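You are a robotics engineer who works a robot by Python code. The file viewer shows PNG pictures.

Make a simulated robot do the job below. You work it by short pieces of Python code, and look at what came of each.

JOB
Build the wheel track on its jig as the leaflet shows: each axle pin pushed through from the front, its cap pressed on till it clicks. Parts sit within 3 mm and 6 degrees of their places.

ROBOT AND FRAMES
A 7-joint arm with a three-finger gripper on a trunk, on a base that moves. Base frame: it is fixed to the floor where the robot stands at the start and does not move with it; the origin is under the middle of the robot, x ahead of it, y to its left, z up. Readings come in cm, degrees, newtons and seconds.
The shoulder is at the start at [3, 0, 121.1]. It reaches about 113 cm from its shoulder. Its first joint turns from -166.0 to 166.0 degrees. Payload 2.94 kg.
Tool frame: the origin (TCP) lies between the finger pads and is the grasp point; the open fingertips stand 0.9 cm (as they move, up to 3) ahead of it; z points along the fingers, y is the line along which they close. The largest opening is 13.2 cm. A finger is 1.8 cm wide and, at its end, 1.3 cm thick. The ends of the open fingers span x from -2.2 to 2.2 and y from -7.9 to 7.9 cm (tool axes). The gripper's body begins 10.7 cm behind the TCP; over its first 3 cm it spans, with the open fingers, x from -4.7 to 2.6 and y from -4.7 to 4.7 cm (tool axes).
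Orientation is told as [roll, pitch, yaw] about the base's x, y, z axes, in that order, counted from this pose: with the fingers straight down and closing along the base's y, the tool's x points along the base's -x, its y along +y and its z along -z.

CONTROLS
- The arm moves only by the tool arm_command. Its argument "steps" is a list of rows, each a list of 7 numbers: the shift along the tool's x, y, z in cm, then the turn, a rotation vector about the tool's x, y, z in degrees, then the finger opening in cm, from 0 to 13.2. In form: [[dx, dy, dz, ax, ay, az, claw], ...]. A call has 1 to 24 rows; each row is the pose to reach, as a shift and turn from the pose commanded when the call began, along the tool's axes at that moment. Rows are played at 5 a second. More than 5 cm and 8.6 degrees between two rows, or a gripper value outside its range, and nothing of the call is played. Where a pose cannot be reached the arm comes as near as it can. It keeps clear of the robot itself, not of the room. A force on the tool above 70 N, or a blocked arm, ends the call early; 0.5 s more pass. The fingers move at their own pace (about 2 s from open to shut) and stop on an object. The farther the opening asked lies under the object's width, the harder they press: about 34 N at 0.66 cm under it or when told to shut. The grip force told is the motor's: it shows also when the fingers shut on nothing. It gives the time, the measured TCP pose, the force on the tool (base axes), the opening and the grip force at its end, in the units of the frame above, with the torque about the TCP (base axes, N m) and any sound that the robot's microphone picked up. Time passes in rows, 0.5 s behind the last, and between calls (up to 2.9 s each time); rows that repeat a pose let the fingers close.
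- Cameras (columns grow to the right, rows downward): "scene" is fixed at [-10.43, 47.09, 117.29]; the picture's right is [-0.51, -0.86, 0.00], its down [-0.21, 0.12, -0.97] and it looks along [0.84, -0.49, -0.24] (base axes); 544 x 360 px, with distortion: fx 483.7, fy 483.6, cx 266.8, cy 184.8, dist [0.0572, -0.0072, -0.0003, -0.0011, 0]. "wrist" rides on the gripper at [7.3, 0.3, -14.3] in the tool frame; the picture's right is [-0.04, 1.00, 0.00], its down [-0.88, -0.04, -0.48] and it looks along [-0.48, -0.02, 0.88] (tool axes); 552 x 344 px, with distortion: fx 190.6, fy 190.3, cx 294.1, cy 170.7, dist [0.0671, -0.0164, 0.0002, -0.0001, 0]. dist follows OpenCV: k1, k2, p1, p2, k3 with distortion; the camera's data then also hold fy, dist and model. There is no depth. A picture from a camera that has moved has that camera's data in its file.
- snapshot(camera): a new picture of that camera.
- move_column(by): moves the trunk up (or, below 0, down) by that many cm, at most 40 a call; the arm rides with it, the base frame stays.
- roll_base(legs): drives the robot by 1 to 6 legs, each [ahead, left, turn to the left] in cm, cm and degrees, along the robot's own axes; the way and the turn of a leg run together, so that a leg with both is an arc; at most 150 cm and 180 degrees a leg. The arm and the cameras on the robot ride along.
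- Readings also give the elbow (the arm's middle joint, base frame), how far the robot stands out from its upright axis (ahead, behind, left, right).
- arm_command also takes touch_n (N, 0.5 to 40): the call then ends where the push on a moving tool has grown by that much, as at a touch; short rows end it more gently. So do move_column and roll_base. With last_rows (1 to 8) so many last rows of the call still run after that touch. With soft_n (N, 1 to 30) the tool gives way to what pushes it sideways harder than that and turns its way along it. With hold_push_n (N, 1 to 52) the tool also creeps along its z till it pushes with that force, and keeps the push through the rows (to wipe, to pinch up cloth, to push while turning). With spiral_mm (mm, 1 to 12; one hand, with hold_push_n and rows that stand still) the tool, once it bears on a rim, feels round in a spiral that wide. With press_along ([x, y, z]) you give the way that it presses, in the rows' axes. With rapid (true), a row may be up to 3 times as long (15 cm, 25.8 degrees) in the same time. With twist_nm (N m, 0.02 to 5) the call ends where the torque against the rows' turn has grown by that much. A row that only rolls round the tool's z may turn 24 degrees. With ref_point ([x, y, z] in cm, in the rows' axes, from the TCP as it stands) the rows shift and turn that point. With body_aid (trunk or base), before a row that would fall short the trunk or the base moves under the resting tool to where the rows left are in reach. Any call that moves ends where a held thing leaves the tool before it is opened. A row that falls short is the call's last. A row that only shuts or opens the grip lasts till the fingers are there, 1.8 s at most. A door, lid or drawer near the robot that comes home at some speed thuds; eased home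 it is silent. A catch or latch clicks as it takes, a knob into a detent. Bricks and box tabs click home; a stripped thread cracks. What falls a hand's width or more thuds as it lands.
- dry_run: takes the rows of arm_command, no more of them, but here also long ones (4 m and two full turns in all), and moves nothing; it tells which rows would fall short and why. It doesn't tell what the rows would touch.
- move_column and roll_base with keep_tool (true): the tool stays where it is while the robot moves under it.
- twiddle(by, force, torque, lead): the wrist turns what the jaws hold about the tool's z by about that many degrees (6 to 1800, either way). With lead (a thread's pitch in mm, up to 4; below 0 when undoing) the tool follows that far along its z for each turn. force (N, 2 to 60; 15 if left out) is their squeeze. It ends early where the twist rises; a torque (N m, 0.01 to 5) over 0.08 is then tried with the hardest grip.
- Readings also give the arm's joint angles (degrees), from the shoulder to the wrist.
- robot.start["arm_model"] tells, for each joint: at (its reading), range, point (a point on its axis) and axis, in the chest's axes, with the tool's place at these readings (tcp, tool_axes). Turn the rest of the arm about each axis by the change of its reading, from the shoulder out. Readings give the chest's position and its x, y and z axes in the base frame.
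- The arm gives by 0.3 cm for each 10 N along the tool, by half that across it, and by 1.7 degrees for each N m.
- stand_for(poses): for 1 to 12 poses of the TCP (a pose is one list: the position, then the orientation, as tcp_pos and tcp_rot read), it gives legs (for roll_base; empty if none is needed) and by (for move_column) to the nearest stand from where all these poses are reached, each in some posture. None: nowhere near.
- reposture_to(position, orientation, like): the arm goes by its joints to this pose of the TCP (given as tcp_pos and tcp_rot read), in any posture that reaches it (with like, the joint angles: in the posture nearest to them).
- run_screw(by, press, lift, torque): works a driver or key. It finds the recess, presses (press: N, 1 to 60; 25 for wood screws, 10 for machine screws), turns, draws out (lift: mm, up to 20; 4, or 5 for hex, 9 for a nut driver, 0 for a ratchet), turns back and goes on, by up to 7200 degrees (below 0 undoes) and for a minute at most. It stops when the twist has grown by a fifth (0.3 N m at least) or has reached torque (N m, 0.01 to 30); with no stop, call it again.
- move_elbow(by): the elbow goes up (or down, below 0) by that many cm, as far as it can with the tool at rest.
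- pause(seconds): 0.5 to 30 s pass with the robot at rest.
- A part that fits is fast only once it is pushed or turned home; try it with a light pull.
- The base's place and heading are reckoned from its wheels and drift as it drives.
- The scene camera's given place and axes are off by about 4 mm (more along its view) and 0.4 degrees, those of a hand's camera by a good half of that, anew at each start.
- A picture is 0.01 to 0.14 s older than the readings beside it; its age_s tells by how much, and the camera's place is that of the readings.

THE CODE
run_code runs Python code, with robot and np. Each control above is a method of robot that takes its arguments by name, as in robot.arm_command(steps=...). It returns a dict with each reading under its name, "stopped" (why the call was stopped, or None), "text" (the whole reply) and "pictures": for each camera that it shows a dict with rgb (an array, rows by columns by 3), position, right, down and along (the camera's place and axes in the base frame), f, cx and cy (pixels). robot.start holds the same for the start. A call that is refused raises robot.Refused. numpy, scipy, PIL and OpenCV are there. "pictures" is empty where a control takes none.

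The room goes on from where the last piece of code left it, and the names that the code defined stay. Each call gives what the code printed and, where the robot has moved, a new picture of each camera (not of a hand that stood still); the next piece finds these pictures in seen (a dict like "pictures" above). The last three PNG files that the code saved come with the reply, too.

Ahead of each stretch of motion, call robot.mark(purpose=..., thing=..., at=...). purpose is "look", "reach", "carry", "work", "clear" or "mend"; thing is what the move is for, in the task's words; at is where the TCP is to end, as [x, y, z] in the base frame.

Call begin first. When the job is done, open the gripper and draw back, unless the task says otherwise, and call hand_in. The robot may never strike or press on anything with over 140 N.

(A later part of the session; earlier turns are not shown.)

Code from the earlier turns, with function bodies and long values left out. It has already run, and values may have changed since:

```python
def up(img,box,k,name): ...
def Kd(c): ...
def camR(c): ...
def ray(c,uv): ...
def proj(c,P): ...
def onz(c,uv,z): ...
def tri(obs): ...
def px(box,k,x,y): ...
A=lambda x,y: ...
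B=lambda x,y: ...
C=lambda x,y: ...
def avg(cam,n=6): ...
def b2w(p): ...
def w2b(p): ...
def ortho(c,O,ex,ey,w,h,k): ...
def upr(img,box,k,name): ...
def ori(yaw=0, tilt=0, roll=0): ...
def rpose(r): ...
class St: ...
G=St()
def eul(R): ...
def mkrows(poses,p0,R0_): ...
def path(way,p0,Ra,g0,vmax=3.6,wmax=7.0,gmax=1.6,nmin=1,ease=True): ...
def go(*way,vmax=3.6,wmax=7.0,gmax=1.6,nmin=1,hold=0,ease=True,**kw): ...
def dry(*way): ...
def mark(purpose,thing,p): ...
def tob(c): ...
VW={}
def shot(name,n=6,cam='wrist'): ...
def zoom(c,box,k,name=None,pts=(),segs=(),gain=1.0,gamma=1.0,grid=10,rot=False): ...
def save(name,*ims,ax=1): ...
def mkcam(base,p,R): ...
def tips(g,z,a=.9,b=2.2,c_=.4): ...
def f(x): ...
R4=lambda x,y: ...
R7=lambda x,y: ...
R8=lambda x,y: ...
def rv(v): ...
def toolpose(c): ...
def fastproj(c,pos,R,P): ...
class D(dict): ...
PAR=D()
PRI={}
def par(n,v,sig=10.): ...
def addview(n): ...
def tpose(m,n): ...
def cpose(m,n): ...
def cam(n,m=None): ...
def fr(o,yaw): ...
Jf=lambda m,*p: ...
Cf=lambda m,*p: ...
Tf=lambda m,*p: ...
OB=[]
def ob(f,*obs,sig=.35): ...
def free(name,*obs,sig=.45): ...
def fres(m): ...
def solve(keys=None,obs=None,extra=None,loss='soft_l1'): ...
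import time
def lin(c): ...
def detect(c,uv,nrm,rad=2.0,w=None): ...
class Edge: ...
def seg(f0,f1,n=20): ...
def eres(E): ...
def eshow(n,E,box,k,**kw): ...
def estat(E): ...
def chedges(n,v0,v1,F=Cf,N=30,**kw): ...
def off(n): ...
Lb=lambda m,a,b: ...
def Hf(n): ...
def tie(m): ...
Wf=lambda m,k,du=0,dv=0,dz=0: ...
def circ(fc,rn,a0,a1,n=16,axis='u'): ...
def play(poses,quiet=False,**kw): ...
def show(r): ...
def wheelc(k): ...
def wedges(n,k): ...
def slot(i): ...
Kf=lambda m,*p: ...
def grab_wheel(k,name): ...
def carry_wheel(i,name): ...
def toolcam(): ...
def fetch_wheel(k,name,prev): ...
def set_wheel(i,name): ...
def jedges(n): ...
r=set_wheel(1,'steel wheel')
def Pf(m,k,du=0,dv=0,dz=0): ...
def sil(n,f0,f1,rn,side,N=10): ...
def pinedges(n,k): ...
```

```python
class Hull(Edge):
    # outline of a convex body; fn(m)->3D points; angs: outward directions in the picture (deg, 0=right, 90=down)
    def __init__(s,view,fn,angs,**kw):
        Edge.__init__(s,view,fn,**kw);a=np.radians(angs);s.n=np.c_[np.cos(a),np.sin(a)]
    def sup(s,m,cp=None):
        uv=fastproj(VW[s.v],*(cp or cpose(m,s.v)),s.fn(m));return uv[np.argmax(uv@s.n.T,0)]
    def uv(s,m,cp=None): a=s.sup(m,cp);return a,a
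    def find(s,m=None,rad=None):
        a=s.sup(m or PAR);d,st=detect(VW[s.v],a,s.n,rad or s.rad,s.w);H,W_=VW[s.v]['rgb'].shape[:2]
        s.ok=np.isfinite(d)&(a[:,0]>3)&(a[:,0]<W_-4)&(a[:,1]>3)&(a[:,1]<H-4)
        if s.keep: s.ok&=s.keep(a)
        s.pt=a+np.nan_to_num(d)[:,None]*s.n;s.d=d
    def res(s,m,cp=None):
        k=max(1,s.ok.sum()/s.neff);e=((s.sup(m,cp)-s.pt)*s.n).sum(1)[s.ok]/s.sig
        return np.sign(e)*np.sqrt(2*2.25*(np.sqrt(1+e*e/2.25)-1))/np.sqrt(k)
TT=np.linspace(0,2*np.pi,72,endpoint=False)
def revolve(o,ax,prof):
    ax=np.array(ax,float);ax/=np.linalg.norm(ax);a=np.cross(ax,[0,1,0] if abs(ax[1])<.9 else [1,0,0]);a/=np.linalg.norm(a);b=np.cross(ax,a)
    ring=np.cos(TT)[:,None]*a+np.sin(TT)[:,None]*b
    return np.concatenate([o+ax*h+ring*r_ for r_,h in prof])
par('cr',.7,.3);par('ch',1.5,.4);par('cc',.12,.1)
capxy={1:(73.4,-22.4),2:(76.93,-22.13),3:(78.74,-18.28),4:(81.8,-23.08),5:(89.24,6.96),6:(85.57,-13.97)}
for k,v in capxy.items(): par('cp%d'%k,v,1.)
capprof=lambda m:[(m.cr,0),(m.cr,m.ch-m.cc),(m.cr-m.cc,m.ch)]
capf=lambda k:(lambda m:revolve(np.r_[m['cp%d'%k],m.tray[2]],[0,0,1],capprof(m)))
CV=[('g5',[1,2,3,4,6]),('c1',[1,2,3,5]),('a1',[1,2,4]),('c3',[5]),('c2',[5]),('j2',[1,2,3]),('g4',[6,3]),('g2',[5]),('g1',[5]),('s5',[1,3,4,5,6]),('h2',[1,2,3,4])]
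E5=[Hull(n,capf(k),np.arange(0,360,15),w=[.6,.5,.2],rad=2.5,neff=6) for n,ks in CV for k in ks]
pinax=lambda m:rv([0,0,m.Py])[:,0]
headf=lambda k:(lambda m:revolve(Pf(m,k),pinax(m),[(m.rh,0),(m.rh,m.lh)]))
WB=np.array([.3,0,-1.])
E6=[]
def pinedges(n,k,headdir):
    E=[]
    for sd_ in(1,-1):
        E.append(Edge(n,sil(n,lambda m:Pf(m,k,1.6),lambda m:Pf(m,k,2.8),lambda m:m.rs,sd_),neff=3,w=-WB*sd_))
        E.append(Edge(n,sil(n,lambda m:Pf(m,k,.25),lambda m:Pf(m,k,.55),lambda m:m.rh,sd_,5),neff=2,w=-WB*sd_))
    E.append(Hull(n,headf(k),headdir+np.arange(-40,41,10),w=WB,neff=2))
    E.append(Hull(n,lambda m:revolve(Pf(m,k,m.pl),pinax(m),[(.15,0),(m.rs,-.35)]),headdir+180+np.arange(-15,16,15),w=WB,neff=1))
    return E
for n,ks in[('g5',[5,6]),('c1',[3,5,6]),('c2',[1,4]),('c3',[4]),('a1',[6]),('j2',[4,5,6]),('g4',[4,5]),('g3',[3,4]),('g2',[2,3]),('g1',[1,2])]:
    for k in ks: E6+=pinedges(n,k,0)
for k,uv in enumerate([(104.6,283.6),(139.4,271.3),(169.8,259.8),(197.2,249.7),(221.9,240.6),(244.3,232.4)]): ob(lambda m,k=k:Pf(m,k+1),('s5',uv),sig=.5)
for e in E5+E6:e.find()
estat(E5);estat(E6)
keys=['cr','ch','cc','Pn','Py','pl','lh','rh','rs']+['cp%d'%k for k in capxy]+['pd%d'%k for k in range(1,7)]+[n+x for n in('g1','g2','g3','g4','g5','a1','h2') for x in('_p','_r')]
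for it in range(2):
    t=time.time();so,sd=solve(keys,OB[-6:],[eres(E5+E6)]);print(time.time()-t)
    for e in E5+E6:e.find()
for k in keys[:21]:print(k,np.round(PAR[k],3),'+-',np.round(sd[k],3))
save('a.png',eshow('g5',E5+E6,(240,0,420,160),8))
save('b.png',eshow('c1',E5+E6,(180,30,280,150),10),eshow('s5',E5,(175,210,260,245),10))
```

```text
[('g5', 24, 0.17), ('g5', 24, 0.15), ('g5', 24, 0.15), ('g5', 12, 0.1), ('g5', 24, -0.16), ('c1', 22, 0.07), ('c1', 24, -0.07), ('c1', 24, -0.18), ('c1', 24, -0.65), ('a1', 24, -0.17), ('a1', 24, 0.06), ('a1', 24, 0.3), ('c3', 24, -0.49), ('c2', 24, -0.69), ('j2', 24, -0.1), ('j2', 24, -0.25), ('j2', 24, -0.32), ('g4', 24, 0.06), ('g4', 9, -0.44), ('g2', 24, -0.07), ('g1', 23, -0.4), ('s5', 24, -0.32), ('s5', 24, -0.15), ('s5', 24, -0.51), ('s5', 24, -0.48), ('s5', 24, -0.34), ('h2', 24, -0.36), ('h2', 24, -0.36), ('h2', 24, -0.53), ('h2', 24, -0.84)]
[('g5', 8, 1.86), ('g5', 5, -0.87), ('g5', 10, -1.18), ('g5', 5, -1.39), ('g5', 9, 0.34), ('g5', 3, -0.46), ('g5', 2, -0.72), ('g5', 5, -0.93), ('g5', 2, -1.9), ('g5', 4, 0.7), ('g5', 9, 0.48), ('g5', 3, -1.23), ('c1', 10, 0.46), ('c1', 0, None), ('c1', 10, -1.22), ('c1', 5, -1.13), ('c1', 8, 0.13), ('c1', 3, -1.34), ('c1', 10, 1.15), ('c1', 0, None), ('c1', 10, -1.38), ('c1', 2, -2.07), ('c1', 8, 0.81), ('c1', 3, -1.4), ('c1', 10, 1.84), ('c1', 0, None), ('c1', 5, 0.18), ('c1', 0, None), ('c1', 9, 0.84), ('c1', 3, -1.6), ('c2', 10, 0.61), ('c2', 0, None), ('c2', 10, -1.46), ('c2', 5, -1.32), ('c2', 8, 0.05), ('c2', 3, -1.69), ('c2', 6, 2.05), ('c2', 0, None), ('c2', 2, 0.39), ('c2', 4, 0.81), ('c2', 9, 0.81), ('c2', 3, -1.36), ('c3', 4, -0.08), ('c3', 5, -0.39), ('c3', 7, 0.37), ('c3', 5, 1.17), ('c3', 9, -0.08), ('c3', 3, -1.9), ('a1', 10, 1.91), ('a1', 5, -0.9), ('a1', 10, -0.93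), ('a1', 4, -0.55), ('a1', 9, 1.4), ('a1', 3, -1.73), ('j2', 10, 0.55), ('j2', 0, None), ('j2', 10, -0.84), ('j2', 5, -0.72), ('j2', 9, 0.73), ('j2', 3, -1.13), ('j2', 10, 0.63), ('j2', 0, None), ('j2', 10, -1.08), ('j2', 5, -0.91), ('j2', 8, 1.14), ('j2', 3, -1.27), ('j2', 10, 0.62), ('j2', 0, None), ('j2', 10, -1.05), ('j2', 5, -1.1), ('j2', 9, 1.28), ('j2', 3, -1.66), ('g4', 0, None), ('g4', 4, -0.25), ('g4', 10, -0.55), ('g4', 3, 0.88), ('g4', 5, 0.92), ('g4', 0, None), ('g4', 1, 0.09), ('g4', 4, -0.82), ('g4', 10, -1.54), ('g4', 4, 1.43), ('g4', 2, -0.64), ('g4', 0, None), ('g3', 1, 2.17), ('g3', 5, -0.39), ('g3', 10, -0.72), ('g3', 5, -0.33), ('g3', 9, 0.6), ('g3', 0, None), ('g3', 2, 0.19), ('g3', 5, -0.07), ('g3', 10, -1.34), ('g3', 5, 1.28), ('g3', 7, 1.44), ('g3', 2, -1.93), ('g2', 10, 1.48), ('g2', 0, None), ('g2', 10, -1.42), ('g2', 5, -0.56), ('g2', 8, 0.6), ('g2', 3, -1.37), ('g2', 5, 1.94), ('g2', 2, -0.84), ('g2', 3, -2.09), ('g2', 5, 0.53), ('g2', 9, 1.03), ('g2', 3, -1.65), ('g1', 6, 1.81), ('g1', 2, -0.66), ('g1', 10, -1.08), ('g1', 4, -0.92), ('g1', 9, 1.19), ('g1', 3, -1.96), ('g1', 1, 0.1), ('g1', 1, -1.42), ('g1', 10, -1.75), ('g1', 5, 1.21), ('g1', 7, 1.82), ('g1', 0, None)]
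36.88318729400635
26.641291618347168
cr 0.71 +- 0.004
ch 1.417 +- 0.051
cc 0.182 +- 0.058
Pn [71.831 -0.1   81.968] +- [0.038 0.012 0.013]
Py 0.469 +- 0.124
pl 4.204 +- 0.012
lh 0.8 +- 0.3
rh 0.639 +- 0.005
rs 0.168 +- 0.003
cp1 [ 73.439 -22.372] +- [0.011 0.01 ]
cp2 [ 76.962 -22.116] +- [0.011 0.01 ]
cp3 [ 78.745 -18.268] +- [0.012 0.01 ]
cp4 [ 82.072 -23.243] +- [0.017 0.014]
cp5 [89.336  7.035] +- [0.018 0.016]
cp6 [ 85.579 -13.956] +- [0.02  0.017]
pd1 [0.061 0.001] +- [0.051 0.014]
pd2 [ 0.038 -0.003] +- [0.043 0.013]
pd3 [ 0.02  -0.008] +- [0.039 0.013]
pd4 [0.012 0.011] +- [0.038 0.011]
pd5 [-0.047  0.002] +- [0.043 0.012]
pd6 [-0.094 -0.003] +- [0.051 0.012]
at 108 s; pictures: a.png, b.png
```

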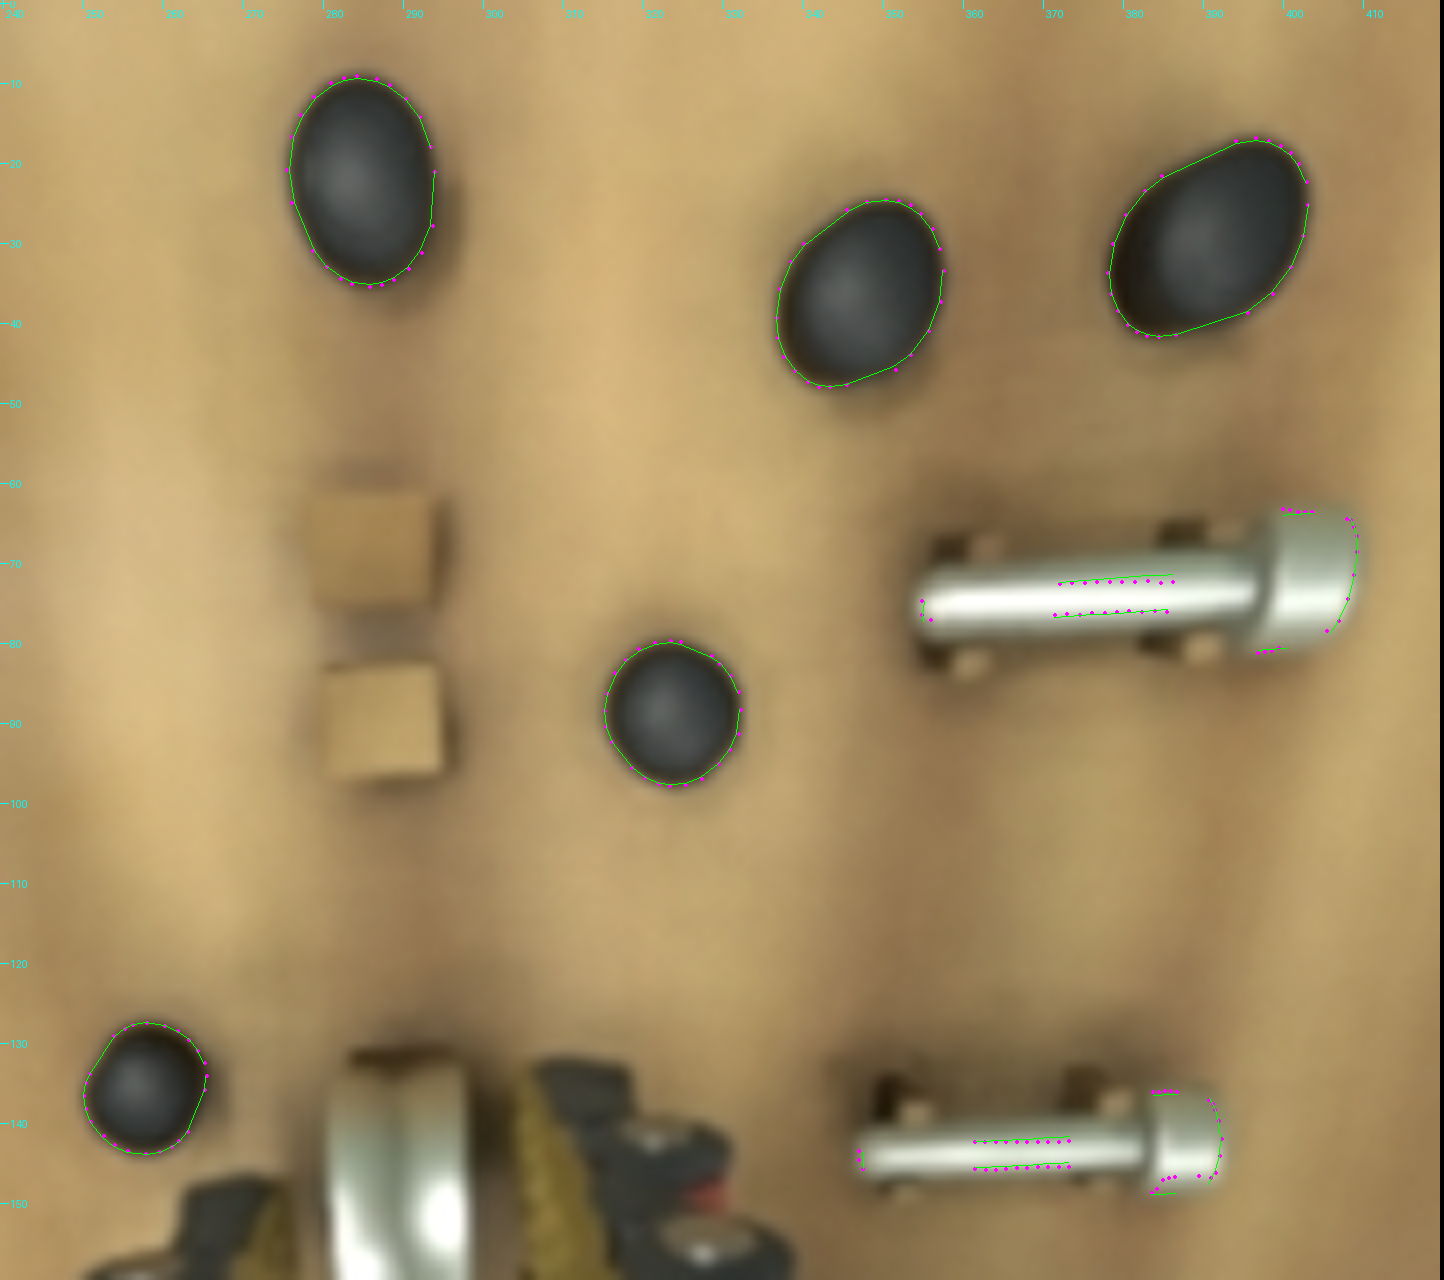

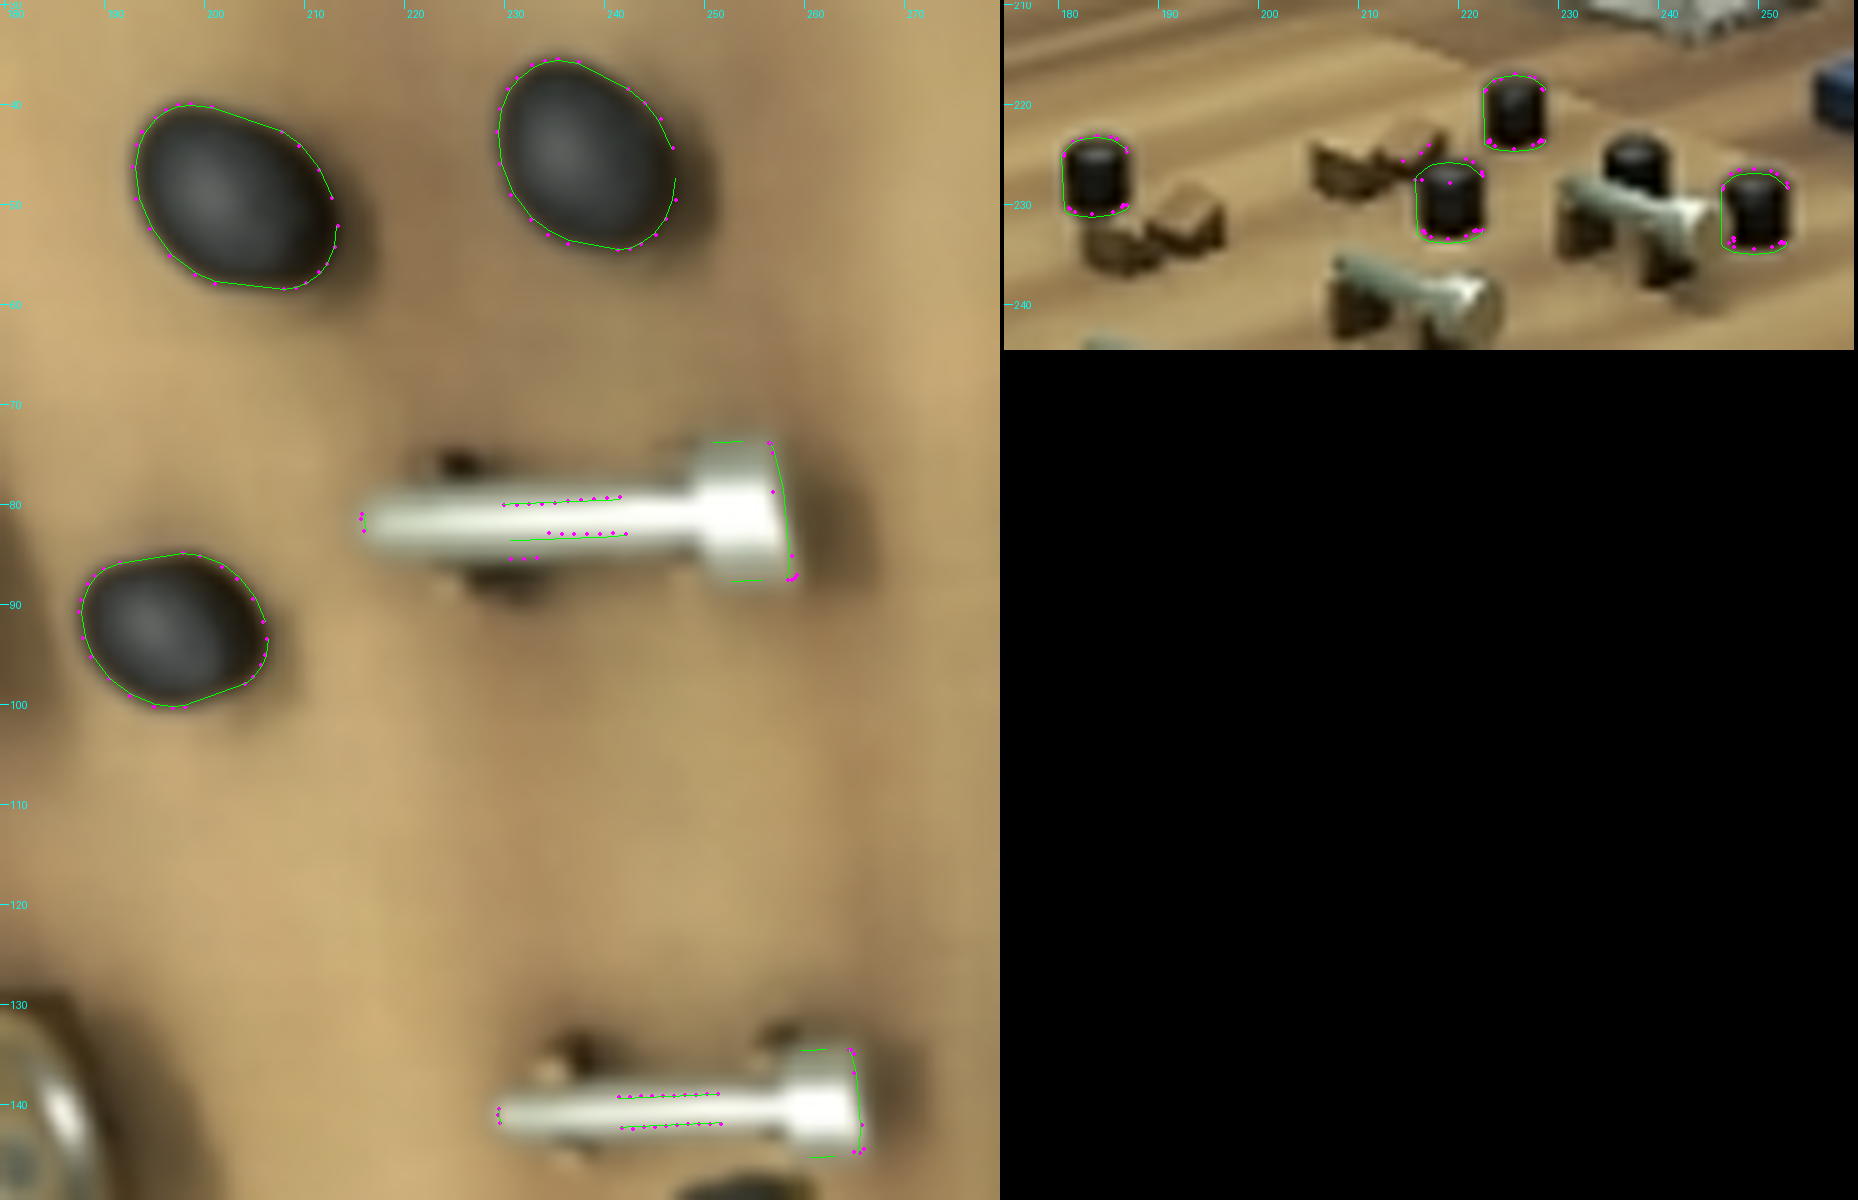

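```python
PAR['rs']=.35;PAR['rh']=.65;PAR['pl']=4.3
def pinwire(c,k,du=0):
    out=[]
    for r_,h in[(PAR.rh,0),(PAR.rh,PAR.lh),(PAR.rs,PAR.pl-.4),(.2,PAR.pl)]:
        out.append(list(proj(c,revolve(Pf(PAR,k),pinax(PAR),[(r_,h)]))))
    return out
def boxw(c,o,lo,hi):
    import itertools
    V_=[np.array(v) for v in itertools.product(*zip(lo,hi))];out=[]
    for i in range(8):
        for j in range(i):
            if bin(i^j).count('1')==1: out.append((list(proj(c,[o+V_[i],o+V_[j]])),(255,0,0)))
    return out
for nm,o in{'f+':[('g5',(389.7,80.5)),('c1',(247.6,88))],'r+':[('g5',(360.7,82.3)),('c1',(224.3,88.2))]}.items(): print(nm,tri([(cam(a),b) for a,b in o])[0]-Pf(PAR,6))
for nm,o in{'f+':[('c2',(231.3,13.3))],'r+':[('c2',(200.3,14.3))]}.items(): print(nm,[onz(cam(a),b,z)-Pf(PAR,5) for a,b in o for z in(81.6,81.8,82.)])
ims=[]
for n,k,b in[('c2',5,(180,0,260,30)),('c3',4,(165,72,245,108)),('g5',6,(345,55,425,92)),('c2',1,(235,222,285,245))]:
    c=cam(n);o=Pf(PAR,k)
    ims.append(np.concatenate([zoom(c,b,11,gamma=.9),zoom(c,b,11,segs=pinwire(c,k)+boxw(c,o,(1.05,-.65,-1.48),(1.35,.65,-.1))+boxw(c,o,(3.3,-.65,-1.48),(3.6,.65,-.1)))],1))
save('a.png',*ims,ax=0)
```

```text
f+ [ 1.12036115  0.62149527 -0.05233295]
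r+ [ 3.60964846  0.60440618 -0.18245991]
f+ [array([ 1.12185346,  0.57785011, -0.36756614]), array([ 1.0741032 ,  0.61606633, -0.16756614]), array([1.02635294, 0.65428256, 0.03243386])]
r+ [array([ 3.66482116,  0.58468614, -0.36756614]), array([ 3.59233784,  0.62283588, -0.16756614]), array([3.51985452, 0.66098562, 0.03243386])]
at 108 s; pictures: a.png
```

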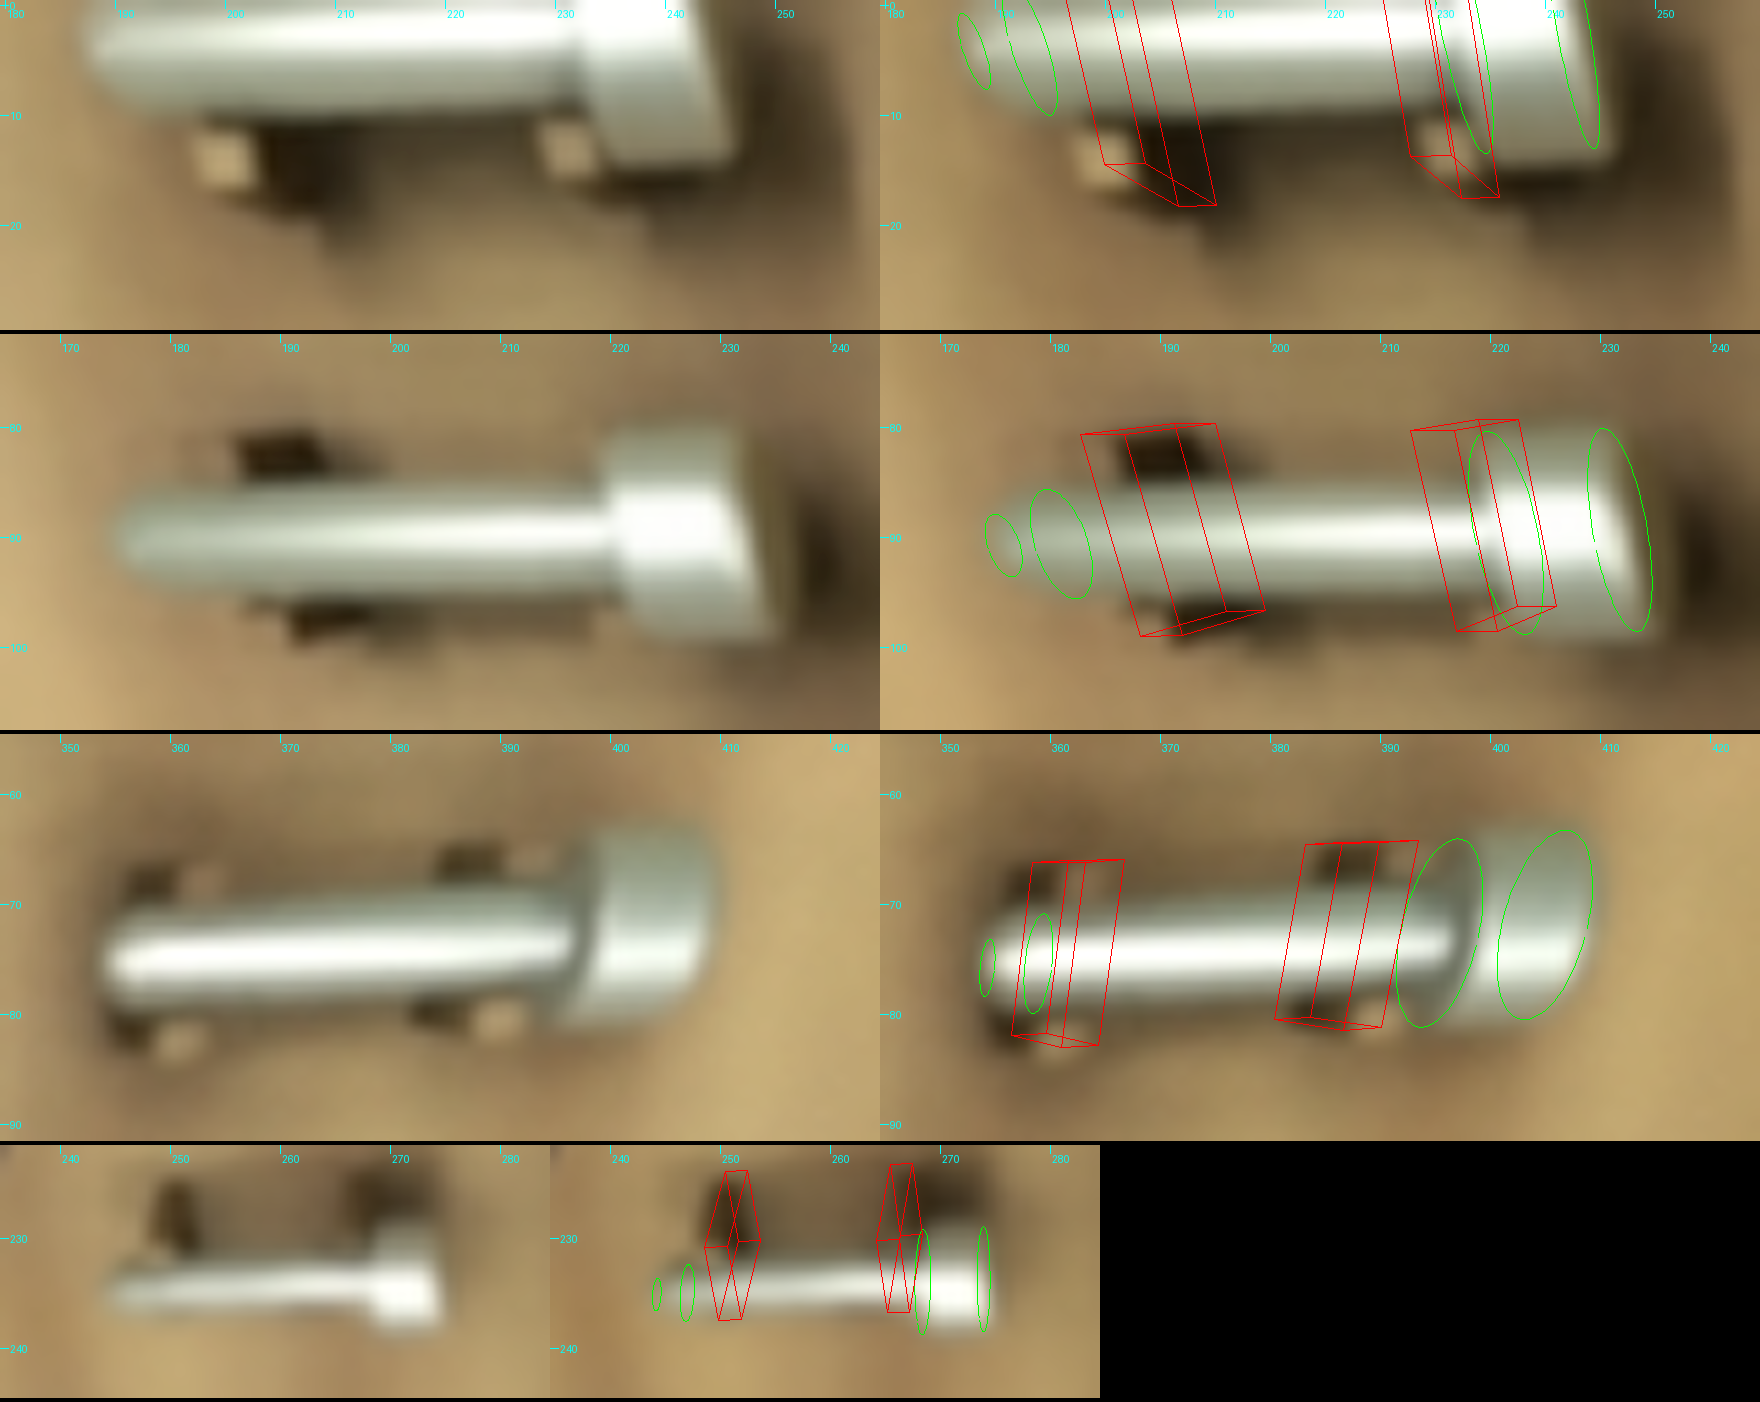

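```python
PAR['rh']=.69;PAR['lh']=.88;PAR['Pn']=PAR.Pn+[-.04,0,0];PAR['pl']=4.32
def ztip(g): return 3.03-6.7+np.sqrt(6.7**2-(g/2-1.7)**2)
TP=18;RP=ori(0.2,TP)
def pin_tcp(k,R=RP): return Pf(PAR,k)+[.15,.04,-.31]-R@np.array([-.43,-.04,ztip(1.35)])
def fingers(g,zt=None,L=2.2):
    zt=zt or ztip(g);out=[]
    for x0,x1,y in[(-.88,.88,-g/2-.04),(.43,2.16,g/2-.04),(-2.16,-.43,g/2-.04)]:
        out.append(np.array([[x0,y,zt-L],[x0,y,zt],[x1,y,zt],[x1,y,zt-L]]))
    return out
def fwire(n,g=None):
    tc=toolcam();return [(list(proj(tc,q)),(0,255,255)) for q in fingers(g or VW[n]['open'])]
p=G.p.copy();w=pin_tcp(6)-np.array([.2,-.08,.17]);print(w)
dry((w+[0,0,5],RP,None),(w,None,None),(w+[-3,-45,2],None,None),(w+[0,32,0],None,None))
mark('clear','steel wheel',p+[0,0,2])
go((None,None,2.7),gmax=5,quiet=True)
mark('reach','axle pin',pin_tcp(6))
r=go((p+[0,0,1.8],None,None),([74,-31,90.5],ori(65,4),2.7),(w+[0,0,3.5],ori(4,TP),2.6),(w+[0,0,1.6],RP,2.5))
c=shot('p6');addview('p6');print(off('p6'),r['joint angles'])
c=cam('p6')
save('a.png',zoom(c,(200,90,380,230),8,segs=pinwire(c,6)+fwire('p6')+[list(proj(c,capf(k)(PAR)[:72])) for k in(1,2,3,4)]))
```

```text
[ 70.4830928  -19.12968753  84.16138115]
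every row is in reach
t 112.9 p [ 70.67 -19.1   85.96] cmd [ 70.48 -19.13  85.76] e [  0.1 -17.9   0.1] F [ 0.  -0.6  0.8] T [-0.01 -0.03 -0.03] open 2.54 gf 0.1 stop 
(array([0.30104809, 0.10421244, 0.09026462]), array([ 0.04899313,  0.10197313, -0.12243185])) [-14.0, 16.2, 40.8, 111.8, 33.4, -7.6, -19.9]
at 113 s; pictures: scene, wrist, a.png
```

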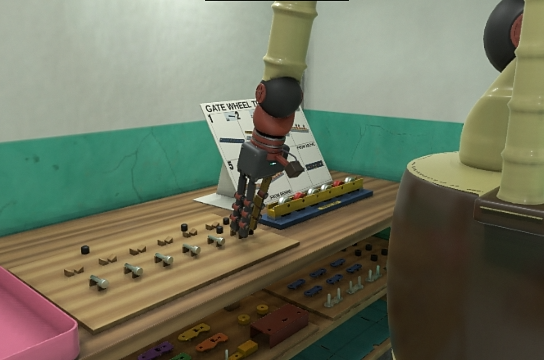

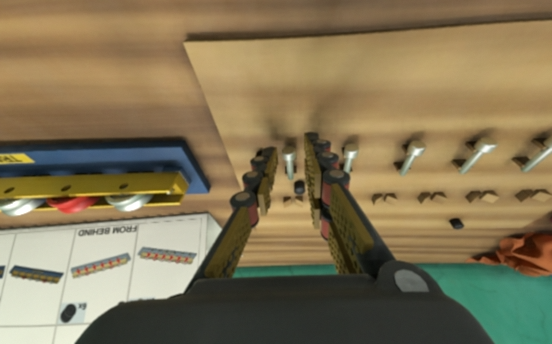

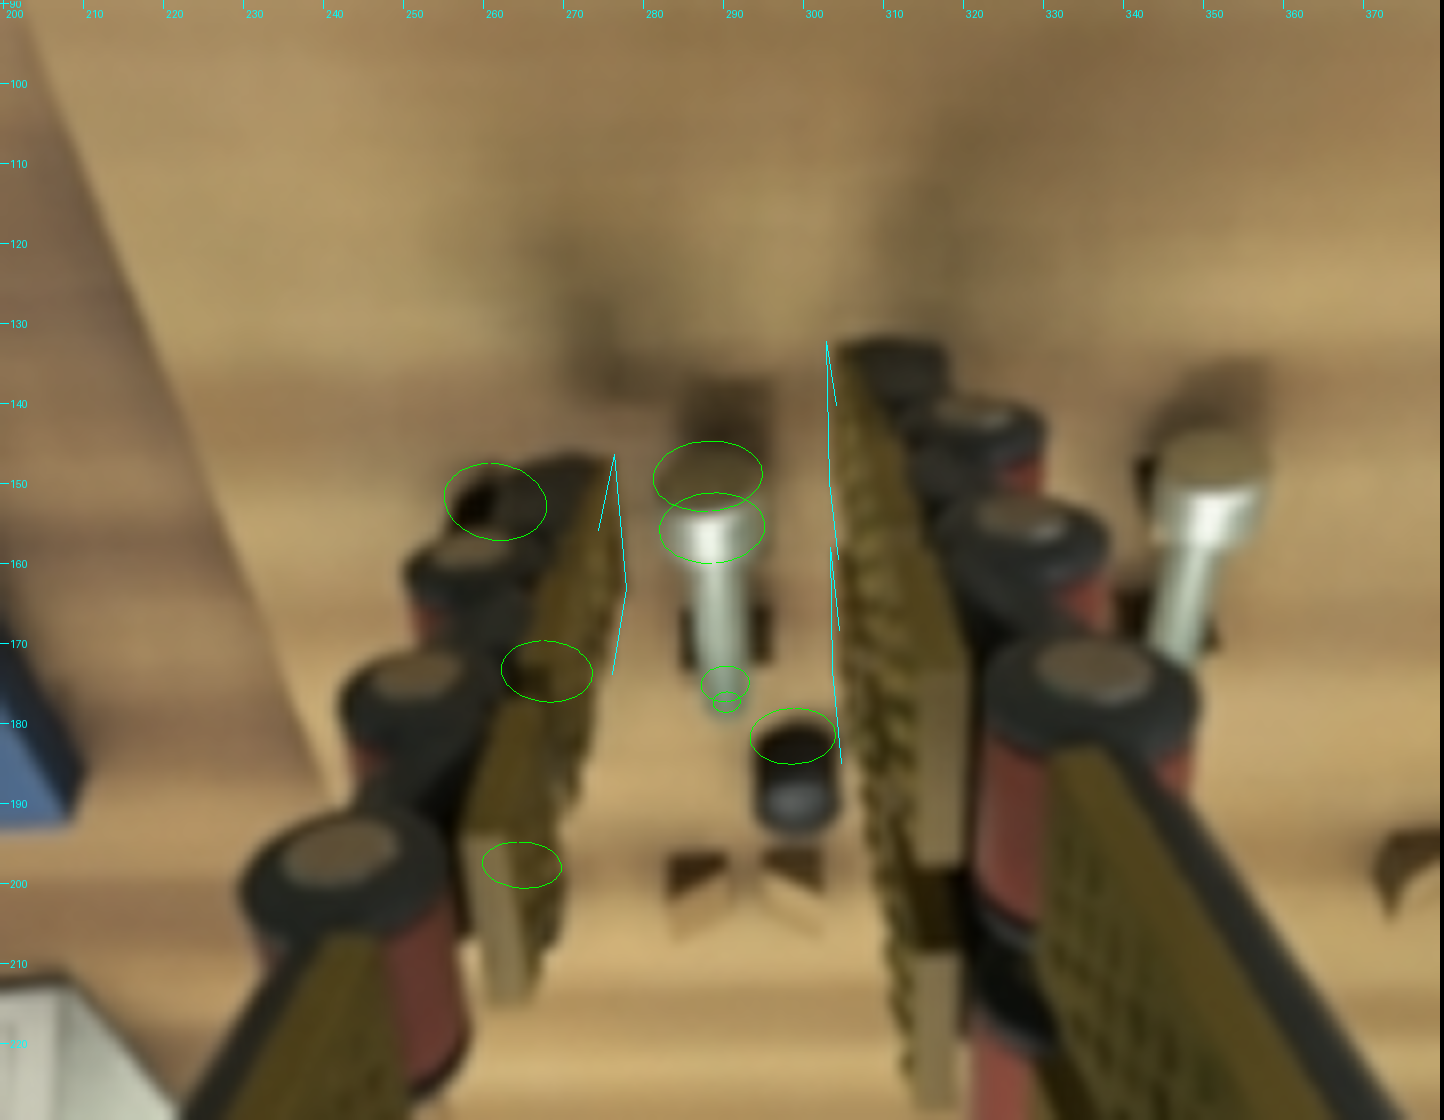

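```python
mark('reach','axle pin',pin_tcp(6))
r=robot.move_column(by=-24,keep_tool=True);G.r=r;show(r);print(r['joint angles'],r['trunk travel left (down, up)'],r['elbow'])
c=shot('p6b');addview('p6b');print(off('p6b'))
c=cam('p6b')
def chwire(c):
    out=[]
    for u_ in(-PAR.cw,PAR.cw): out.append(list(proj(c,[Kf(PAR,u_,v,0) for v in np.linspace(-PAR.cl,PAR.cl,30)])))
    out.append(list(proj(c,[Kf(PAR,-PAR.cw,v,-PAR.chh) for v in np.linspace(-PAR.cl,PAR.cl,30)])))
    for i in range(1,7): out.append(list(proj(c,revolve(Kf(PAR,-PAR.cw,(3.5-i)*5.6,PAR.hz),[1,0,0],[(.4,0)]))))
    out.append(list(proj(c,[Jf(PAR,-PAR.jf,v,0) for v in np.linspace(-PAR.jl,PAR.jl,30)]+[Jf(PAR,PAR.jb,PAR.jl,0)])))
    return out
save('a.png',zoom(c,(230,100,552,240),5,segs=sum([pinwire(c,k) for k in range(2,7)],[])+[list(proj(c,capf(k)(PAR)[:72])) for k in(1,2,3,4,5,6)]),zoom(c,(0,130,230,225),7,segs=chwire(c)),ax=0)
```

```text
t 115.2 p [ 70.63 -19.1   85.94] cmd [ 70.48 -19.13  85.76] e [  0.1 -17.9   0.1] F [ 0.6  0.8 -0.7] T [-0.03 -0.02 -0.03] open 2.54 gf 0.1 stop 
   | out of reach, approached as far as the arm can: row 1
[-14.1, 14.7, 40.6, 112.2, 39.2, -6.7, -25.7] [-26.6, 27.4] [53.73, -6.93, 151.29]
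(array([0.24957531, 0.25382458, 0.24615922]), array([-0.03723374,  0.09051323, -0.12068239]))
at 115 s; pictures: scene, wrist, a.png
```

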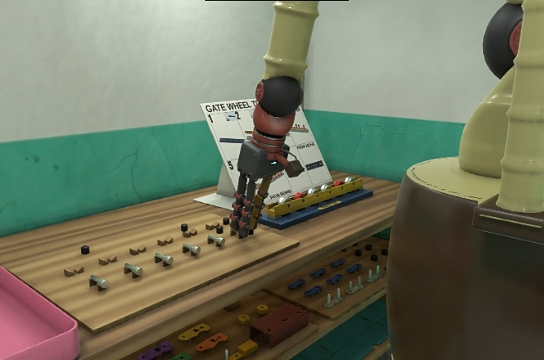

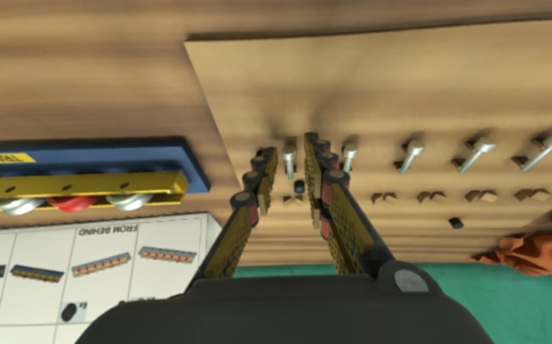

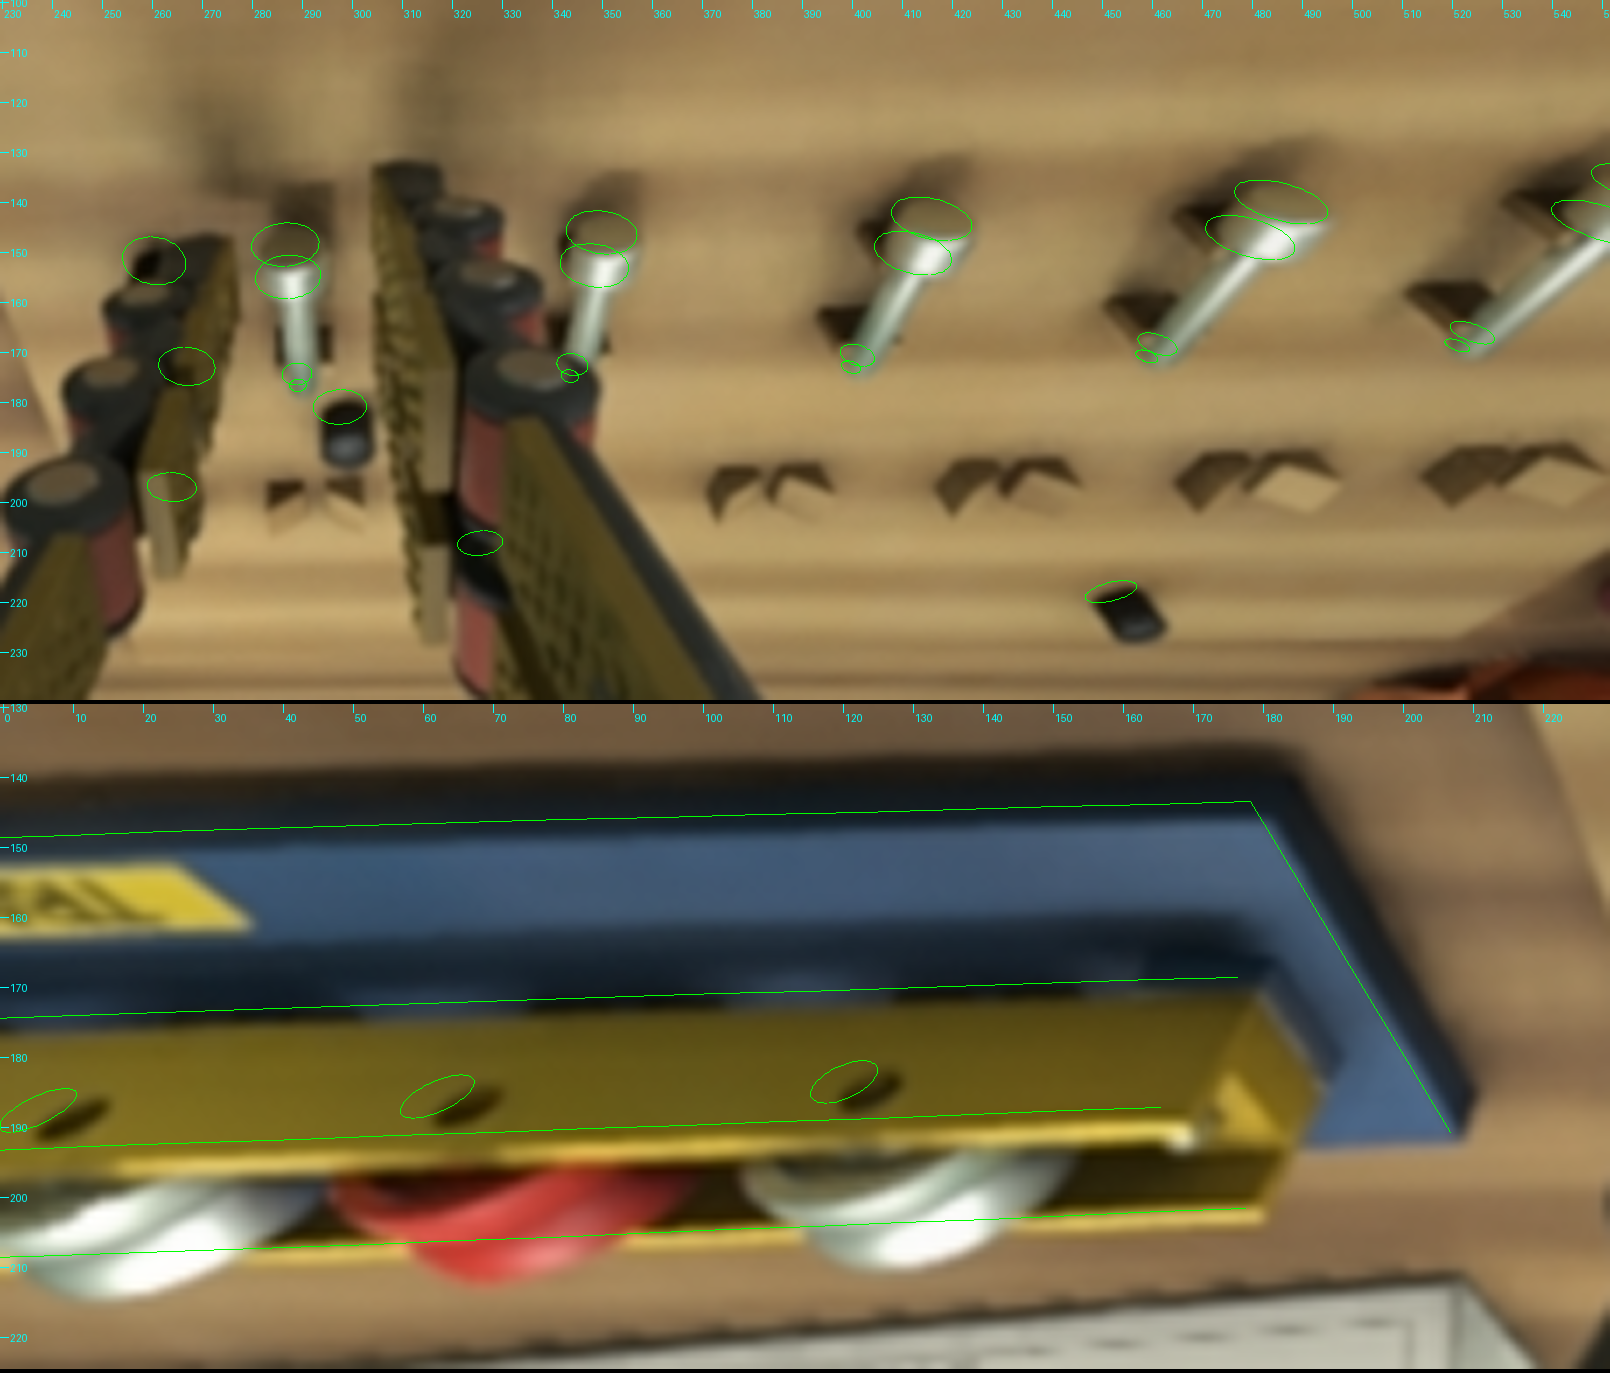

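```python
for k in list(PRI):
    if k.endswith('_p') and k!='s_p': PRI[k]=(PRI[k][0],np.array(.09))
def addview(n): 
    VW[n]['tp']=toolpose(VW[n]); par(n+'_p',[0,0,0],.1);par(n+'_r',[0,0,0],.1)
n='p6b';n1=len(OB)
ob(lambda m:Jf(m,-m.jf,m.jl,0),(n,(180.8,146.0)),sig=.5);ob(lambda m:Jf(m,m.jb,m.jl,0),(n,(208.3,191.8)),sig=.5)
ob(lambda m:Kf(m,m.cw,m.cl,0),(n,(180.6,203.7)),sig=.5);ob(lambda m:Kf(m,-m.cw,m.cl,-m.chh),(n,(179.5,170.3)),sig=.7)
ob(lambda m:Lb(m,0,1),(n,(25,152.3)),sig=.5);ob(lambda m:Lb(m,1,1),(n,(36,162)),sig=.5)
ob(lambda m:Tf(m,0,0,0),(n,(184.3,41.5)),sig=.7)
solve([n+'_p',n+'_r'],OB[n1:],[]);print(off(n),[(fastproj(VW[n],*cpose(PAR,n),fn(PAR))[0]-uv).round(1).tolist() for n,fn,uv,sg in OB[n1:]])
def fedges(n,v0,v1,N=30):
    S=lambda F,u_,z_,a=v0,b=v1:seg(lambda m:F(m,u_(m),a,z_(m)),lambda m:F(m,u_(m),b,z_(m)),N)
    return [Edge(n,S(Jf,lambda m:-m.jf,lambda m:0),w=[0,-.3,-1]),Edge(n,S(Kf,lambda m:-m.cw,lambda m:-m.chh),w=[-.7,-.6,.3]),Edge(n,S(Kf,lambda m:-m.cw,lambda m:0),w=[-.6,-.6,-.3])]
E7=fedges(n,5,18.3)+[Hull(n,capf(k),np.arange(0,360,15),w=[.6,.5,.2],rad=2.5,neff=6) for k in(3,5)]
E7+=[Edge(n,seg(lambda m:Tf(m,0,1,0),lambda m:Tf(m,0,21,0))),Edge(n,seg(lambda m:Tf(m,1,0,0),lambda m:Tf(m,15,0,0)))]
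for e in E7:e.find()
estat(E7);c=cam(n)
save('a.png',zoom(c,(230,100,552,240),5,segs=sum([pinwire(c,k) for k in range(2,7)],[])+[list(e.uv(PAR)[0]) for e in E7]),zoom(c,(0,130,230,225),7,segs=chwire(c),pts=[p for e in E7 for p in e.pt[e.ok]]),ax=0)
save('b.png',eshow(n,E7,(160,0,552,180),4))
```

```text
(array([ 0.11910177, -0.04782805,  0.09683495]), array([ 0.25273586,  0.09853072, -0.11611127])) [[0.0, -0.3], [0.4, 0.8], [-0.6, 0.1], [-0.7, 0.4], [-0.1, -0.4], [1.3, -0.9], [-1.3, 0.1]]
[('p6b', 30, 0.01), ('p6b', 30, 0.37), ('p6b', 30, 0.82), ('p6b', 24, -0.39), ('p6b', 24, -0.49), ('p6b', 20, 0.3), ('p6b', 20, -0.1)]
at 115 s; pictures: a.png, b.png
```

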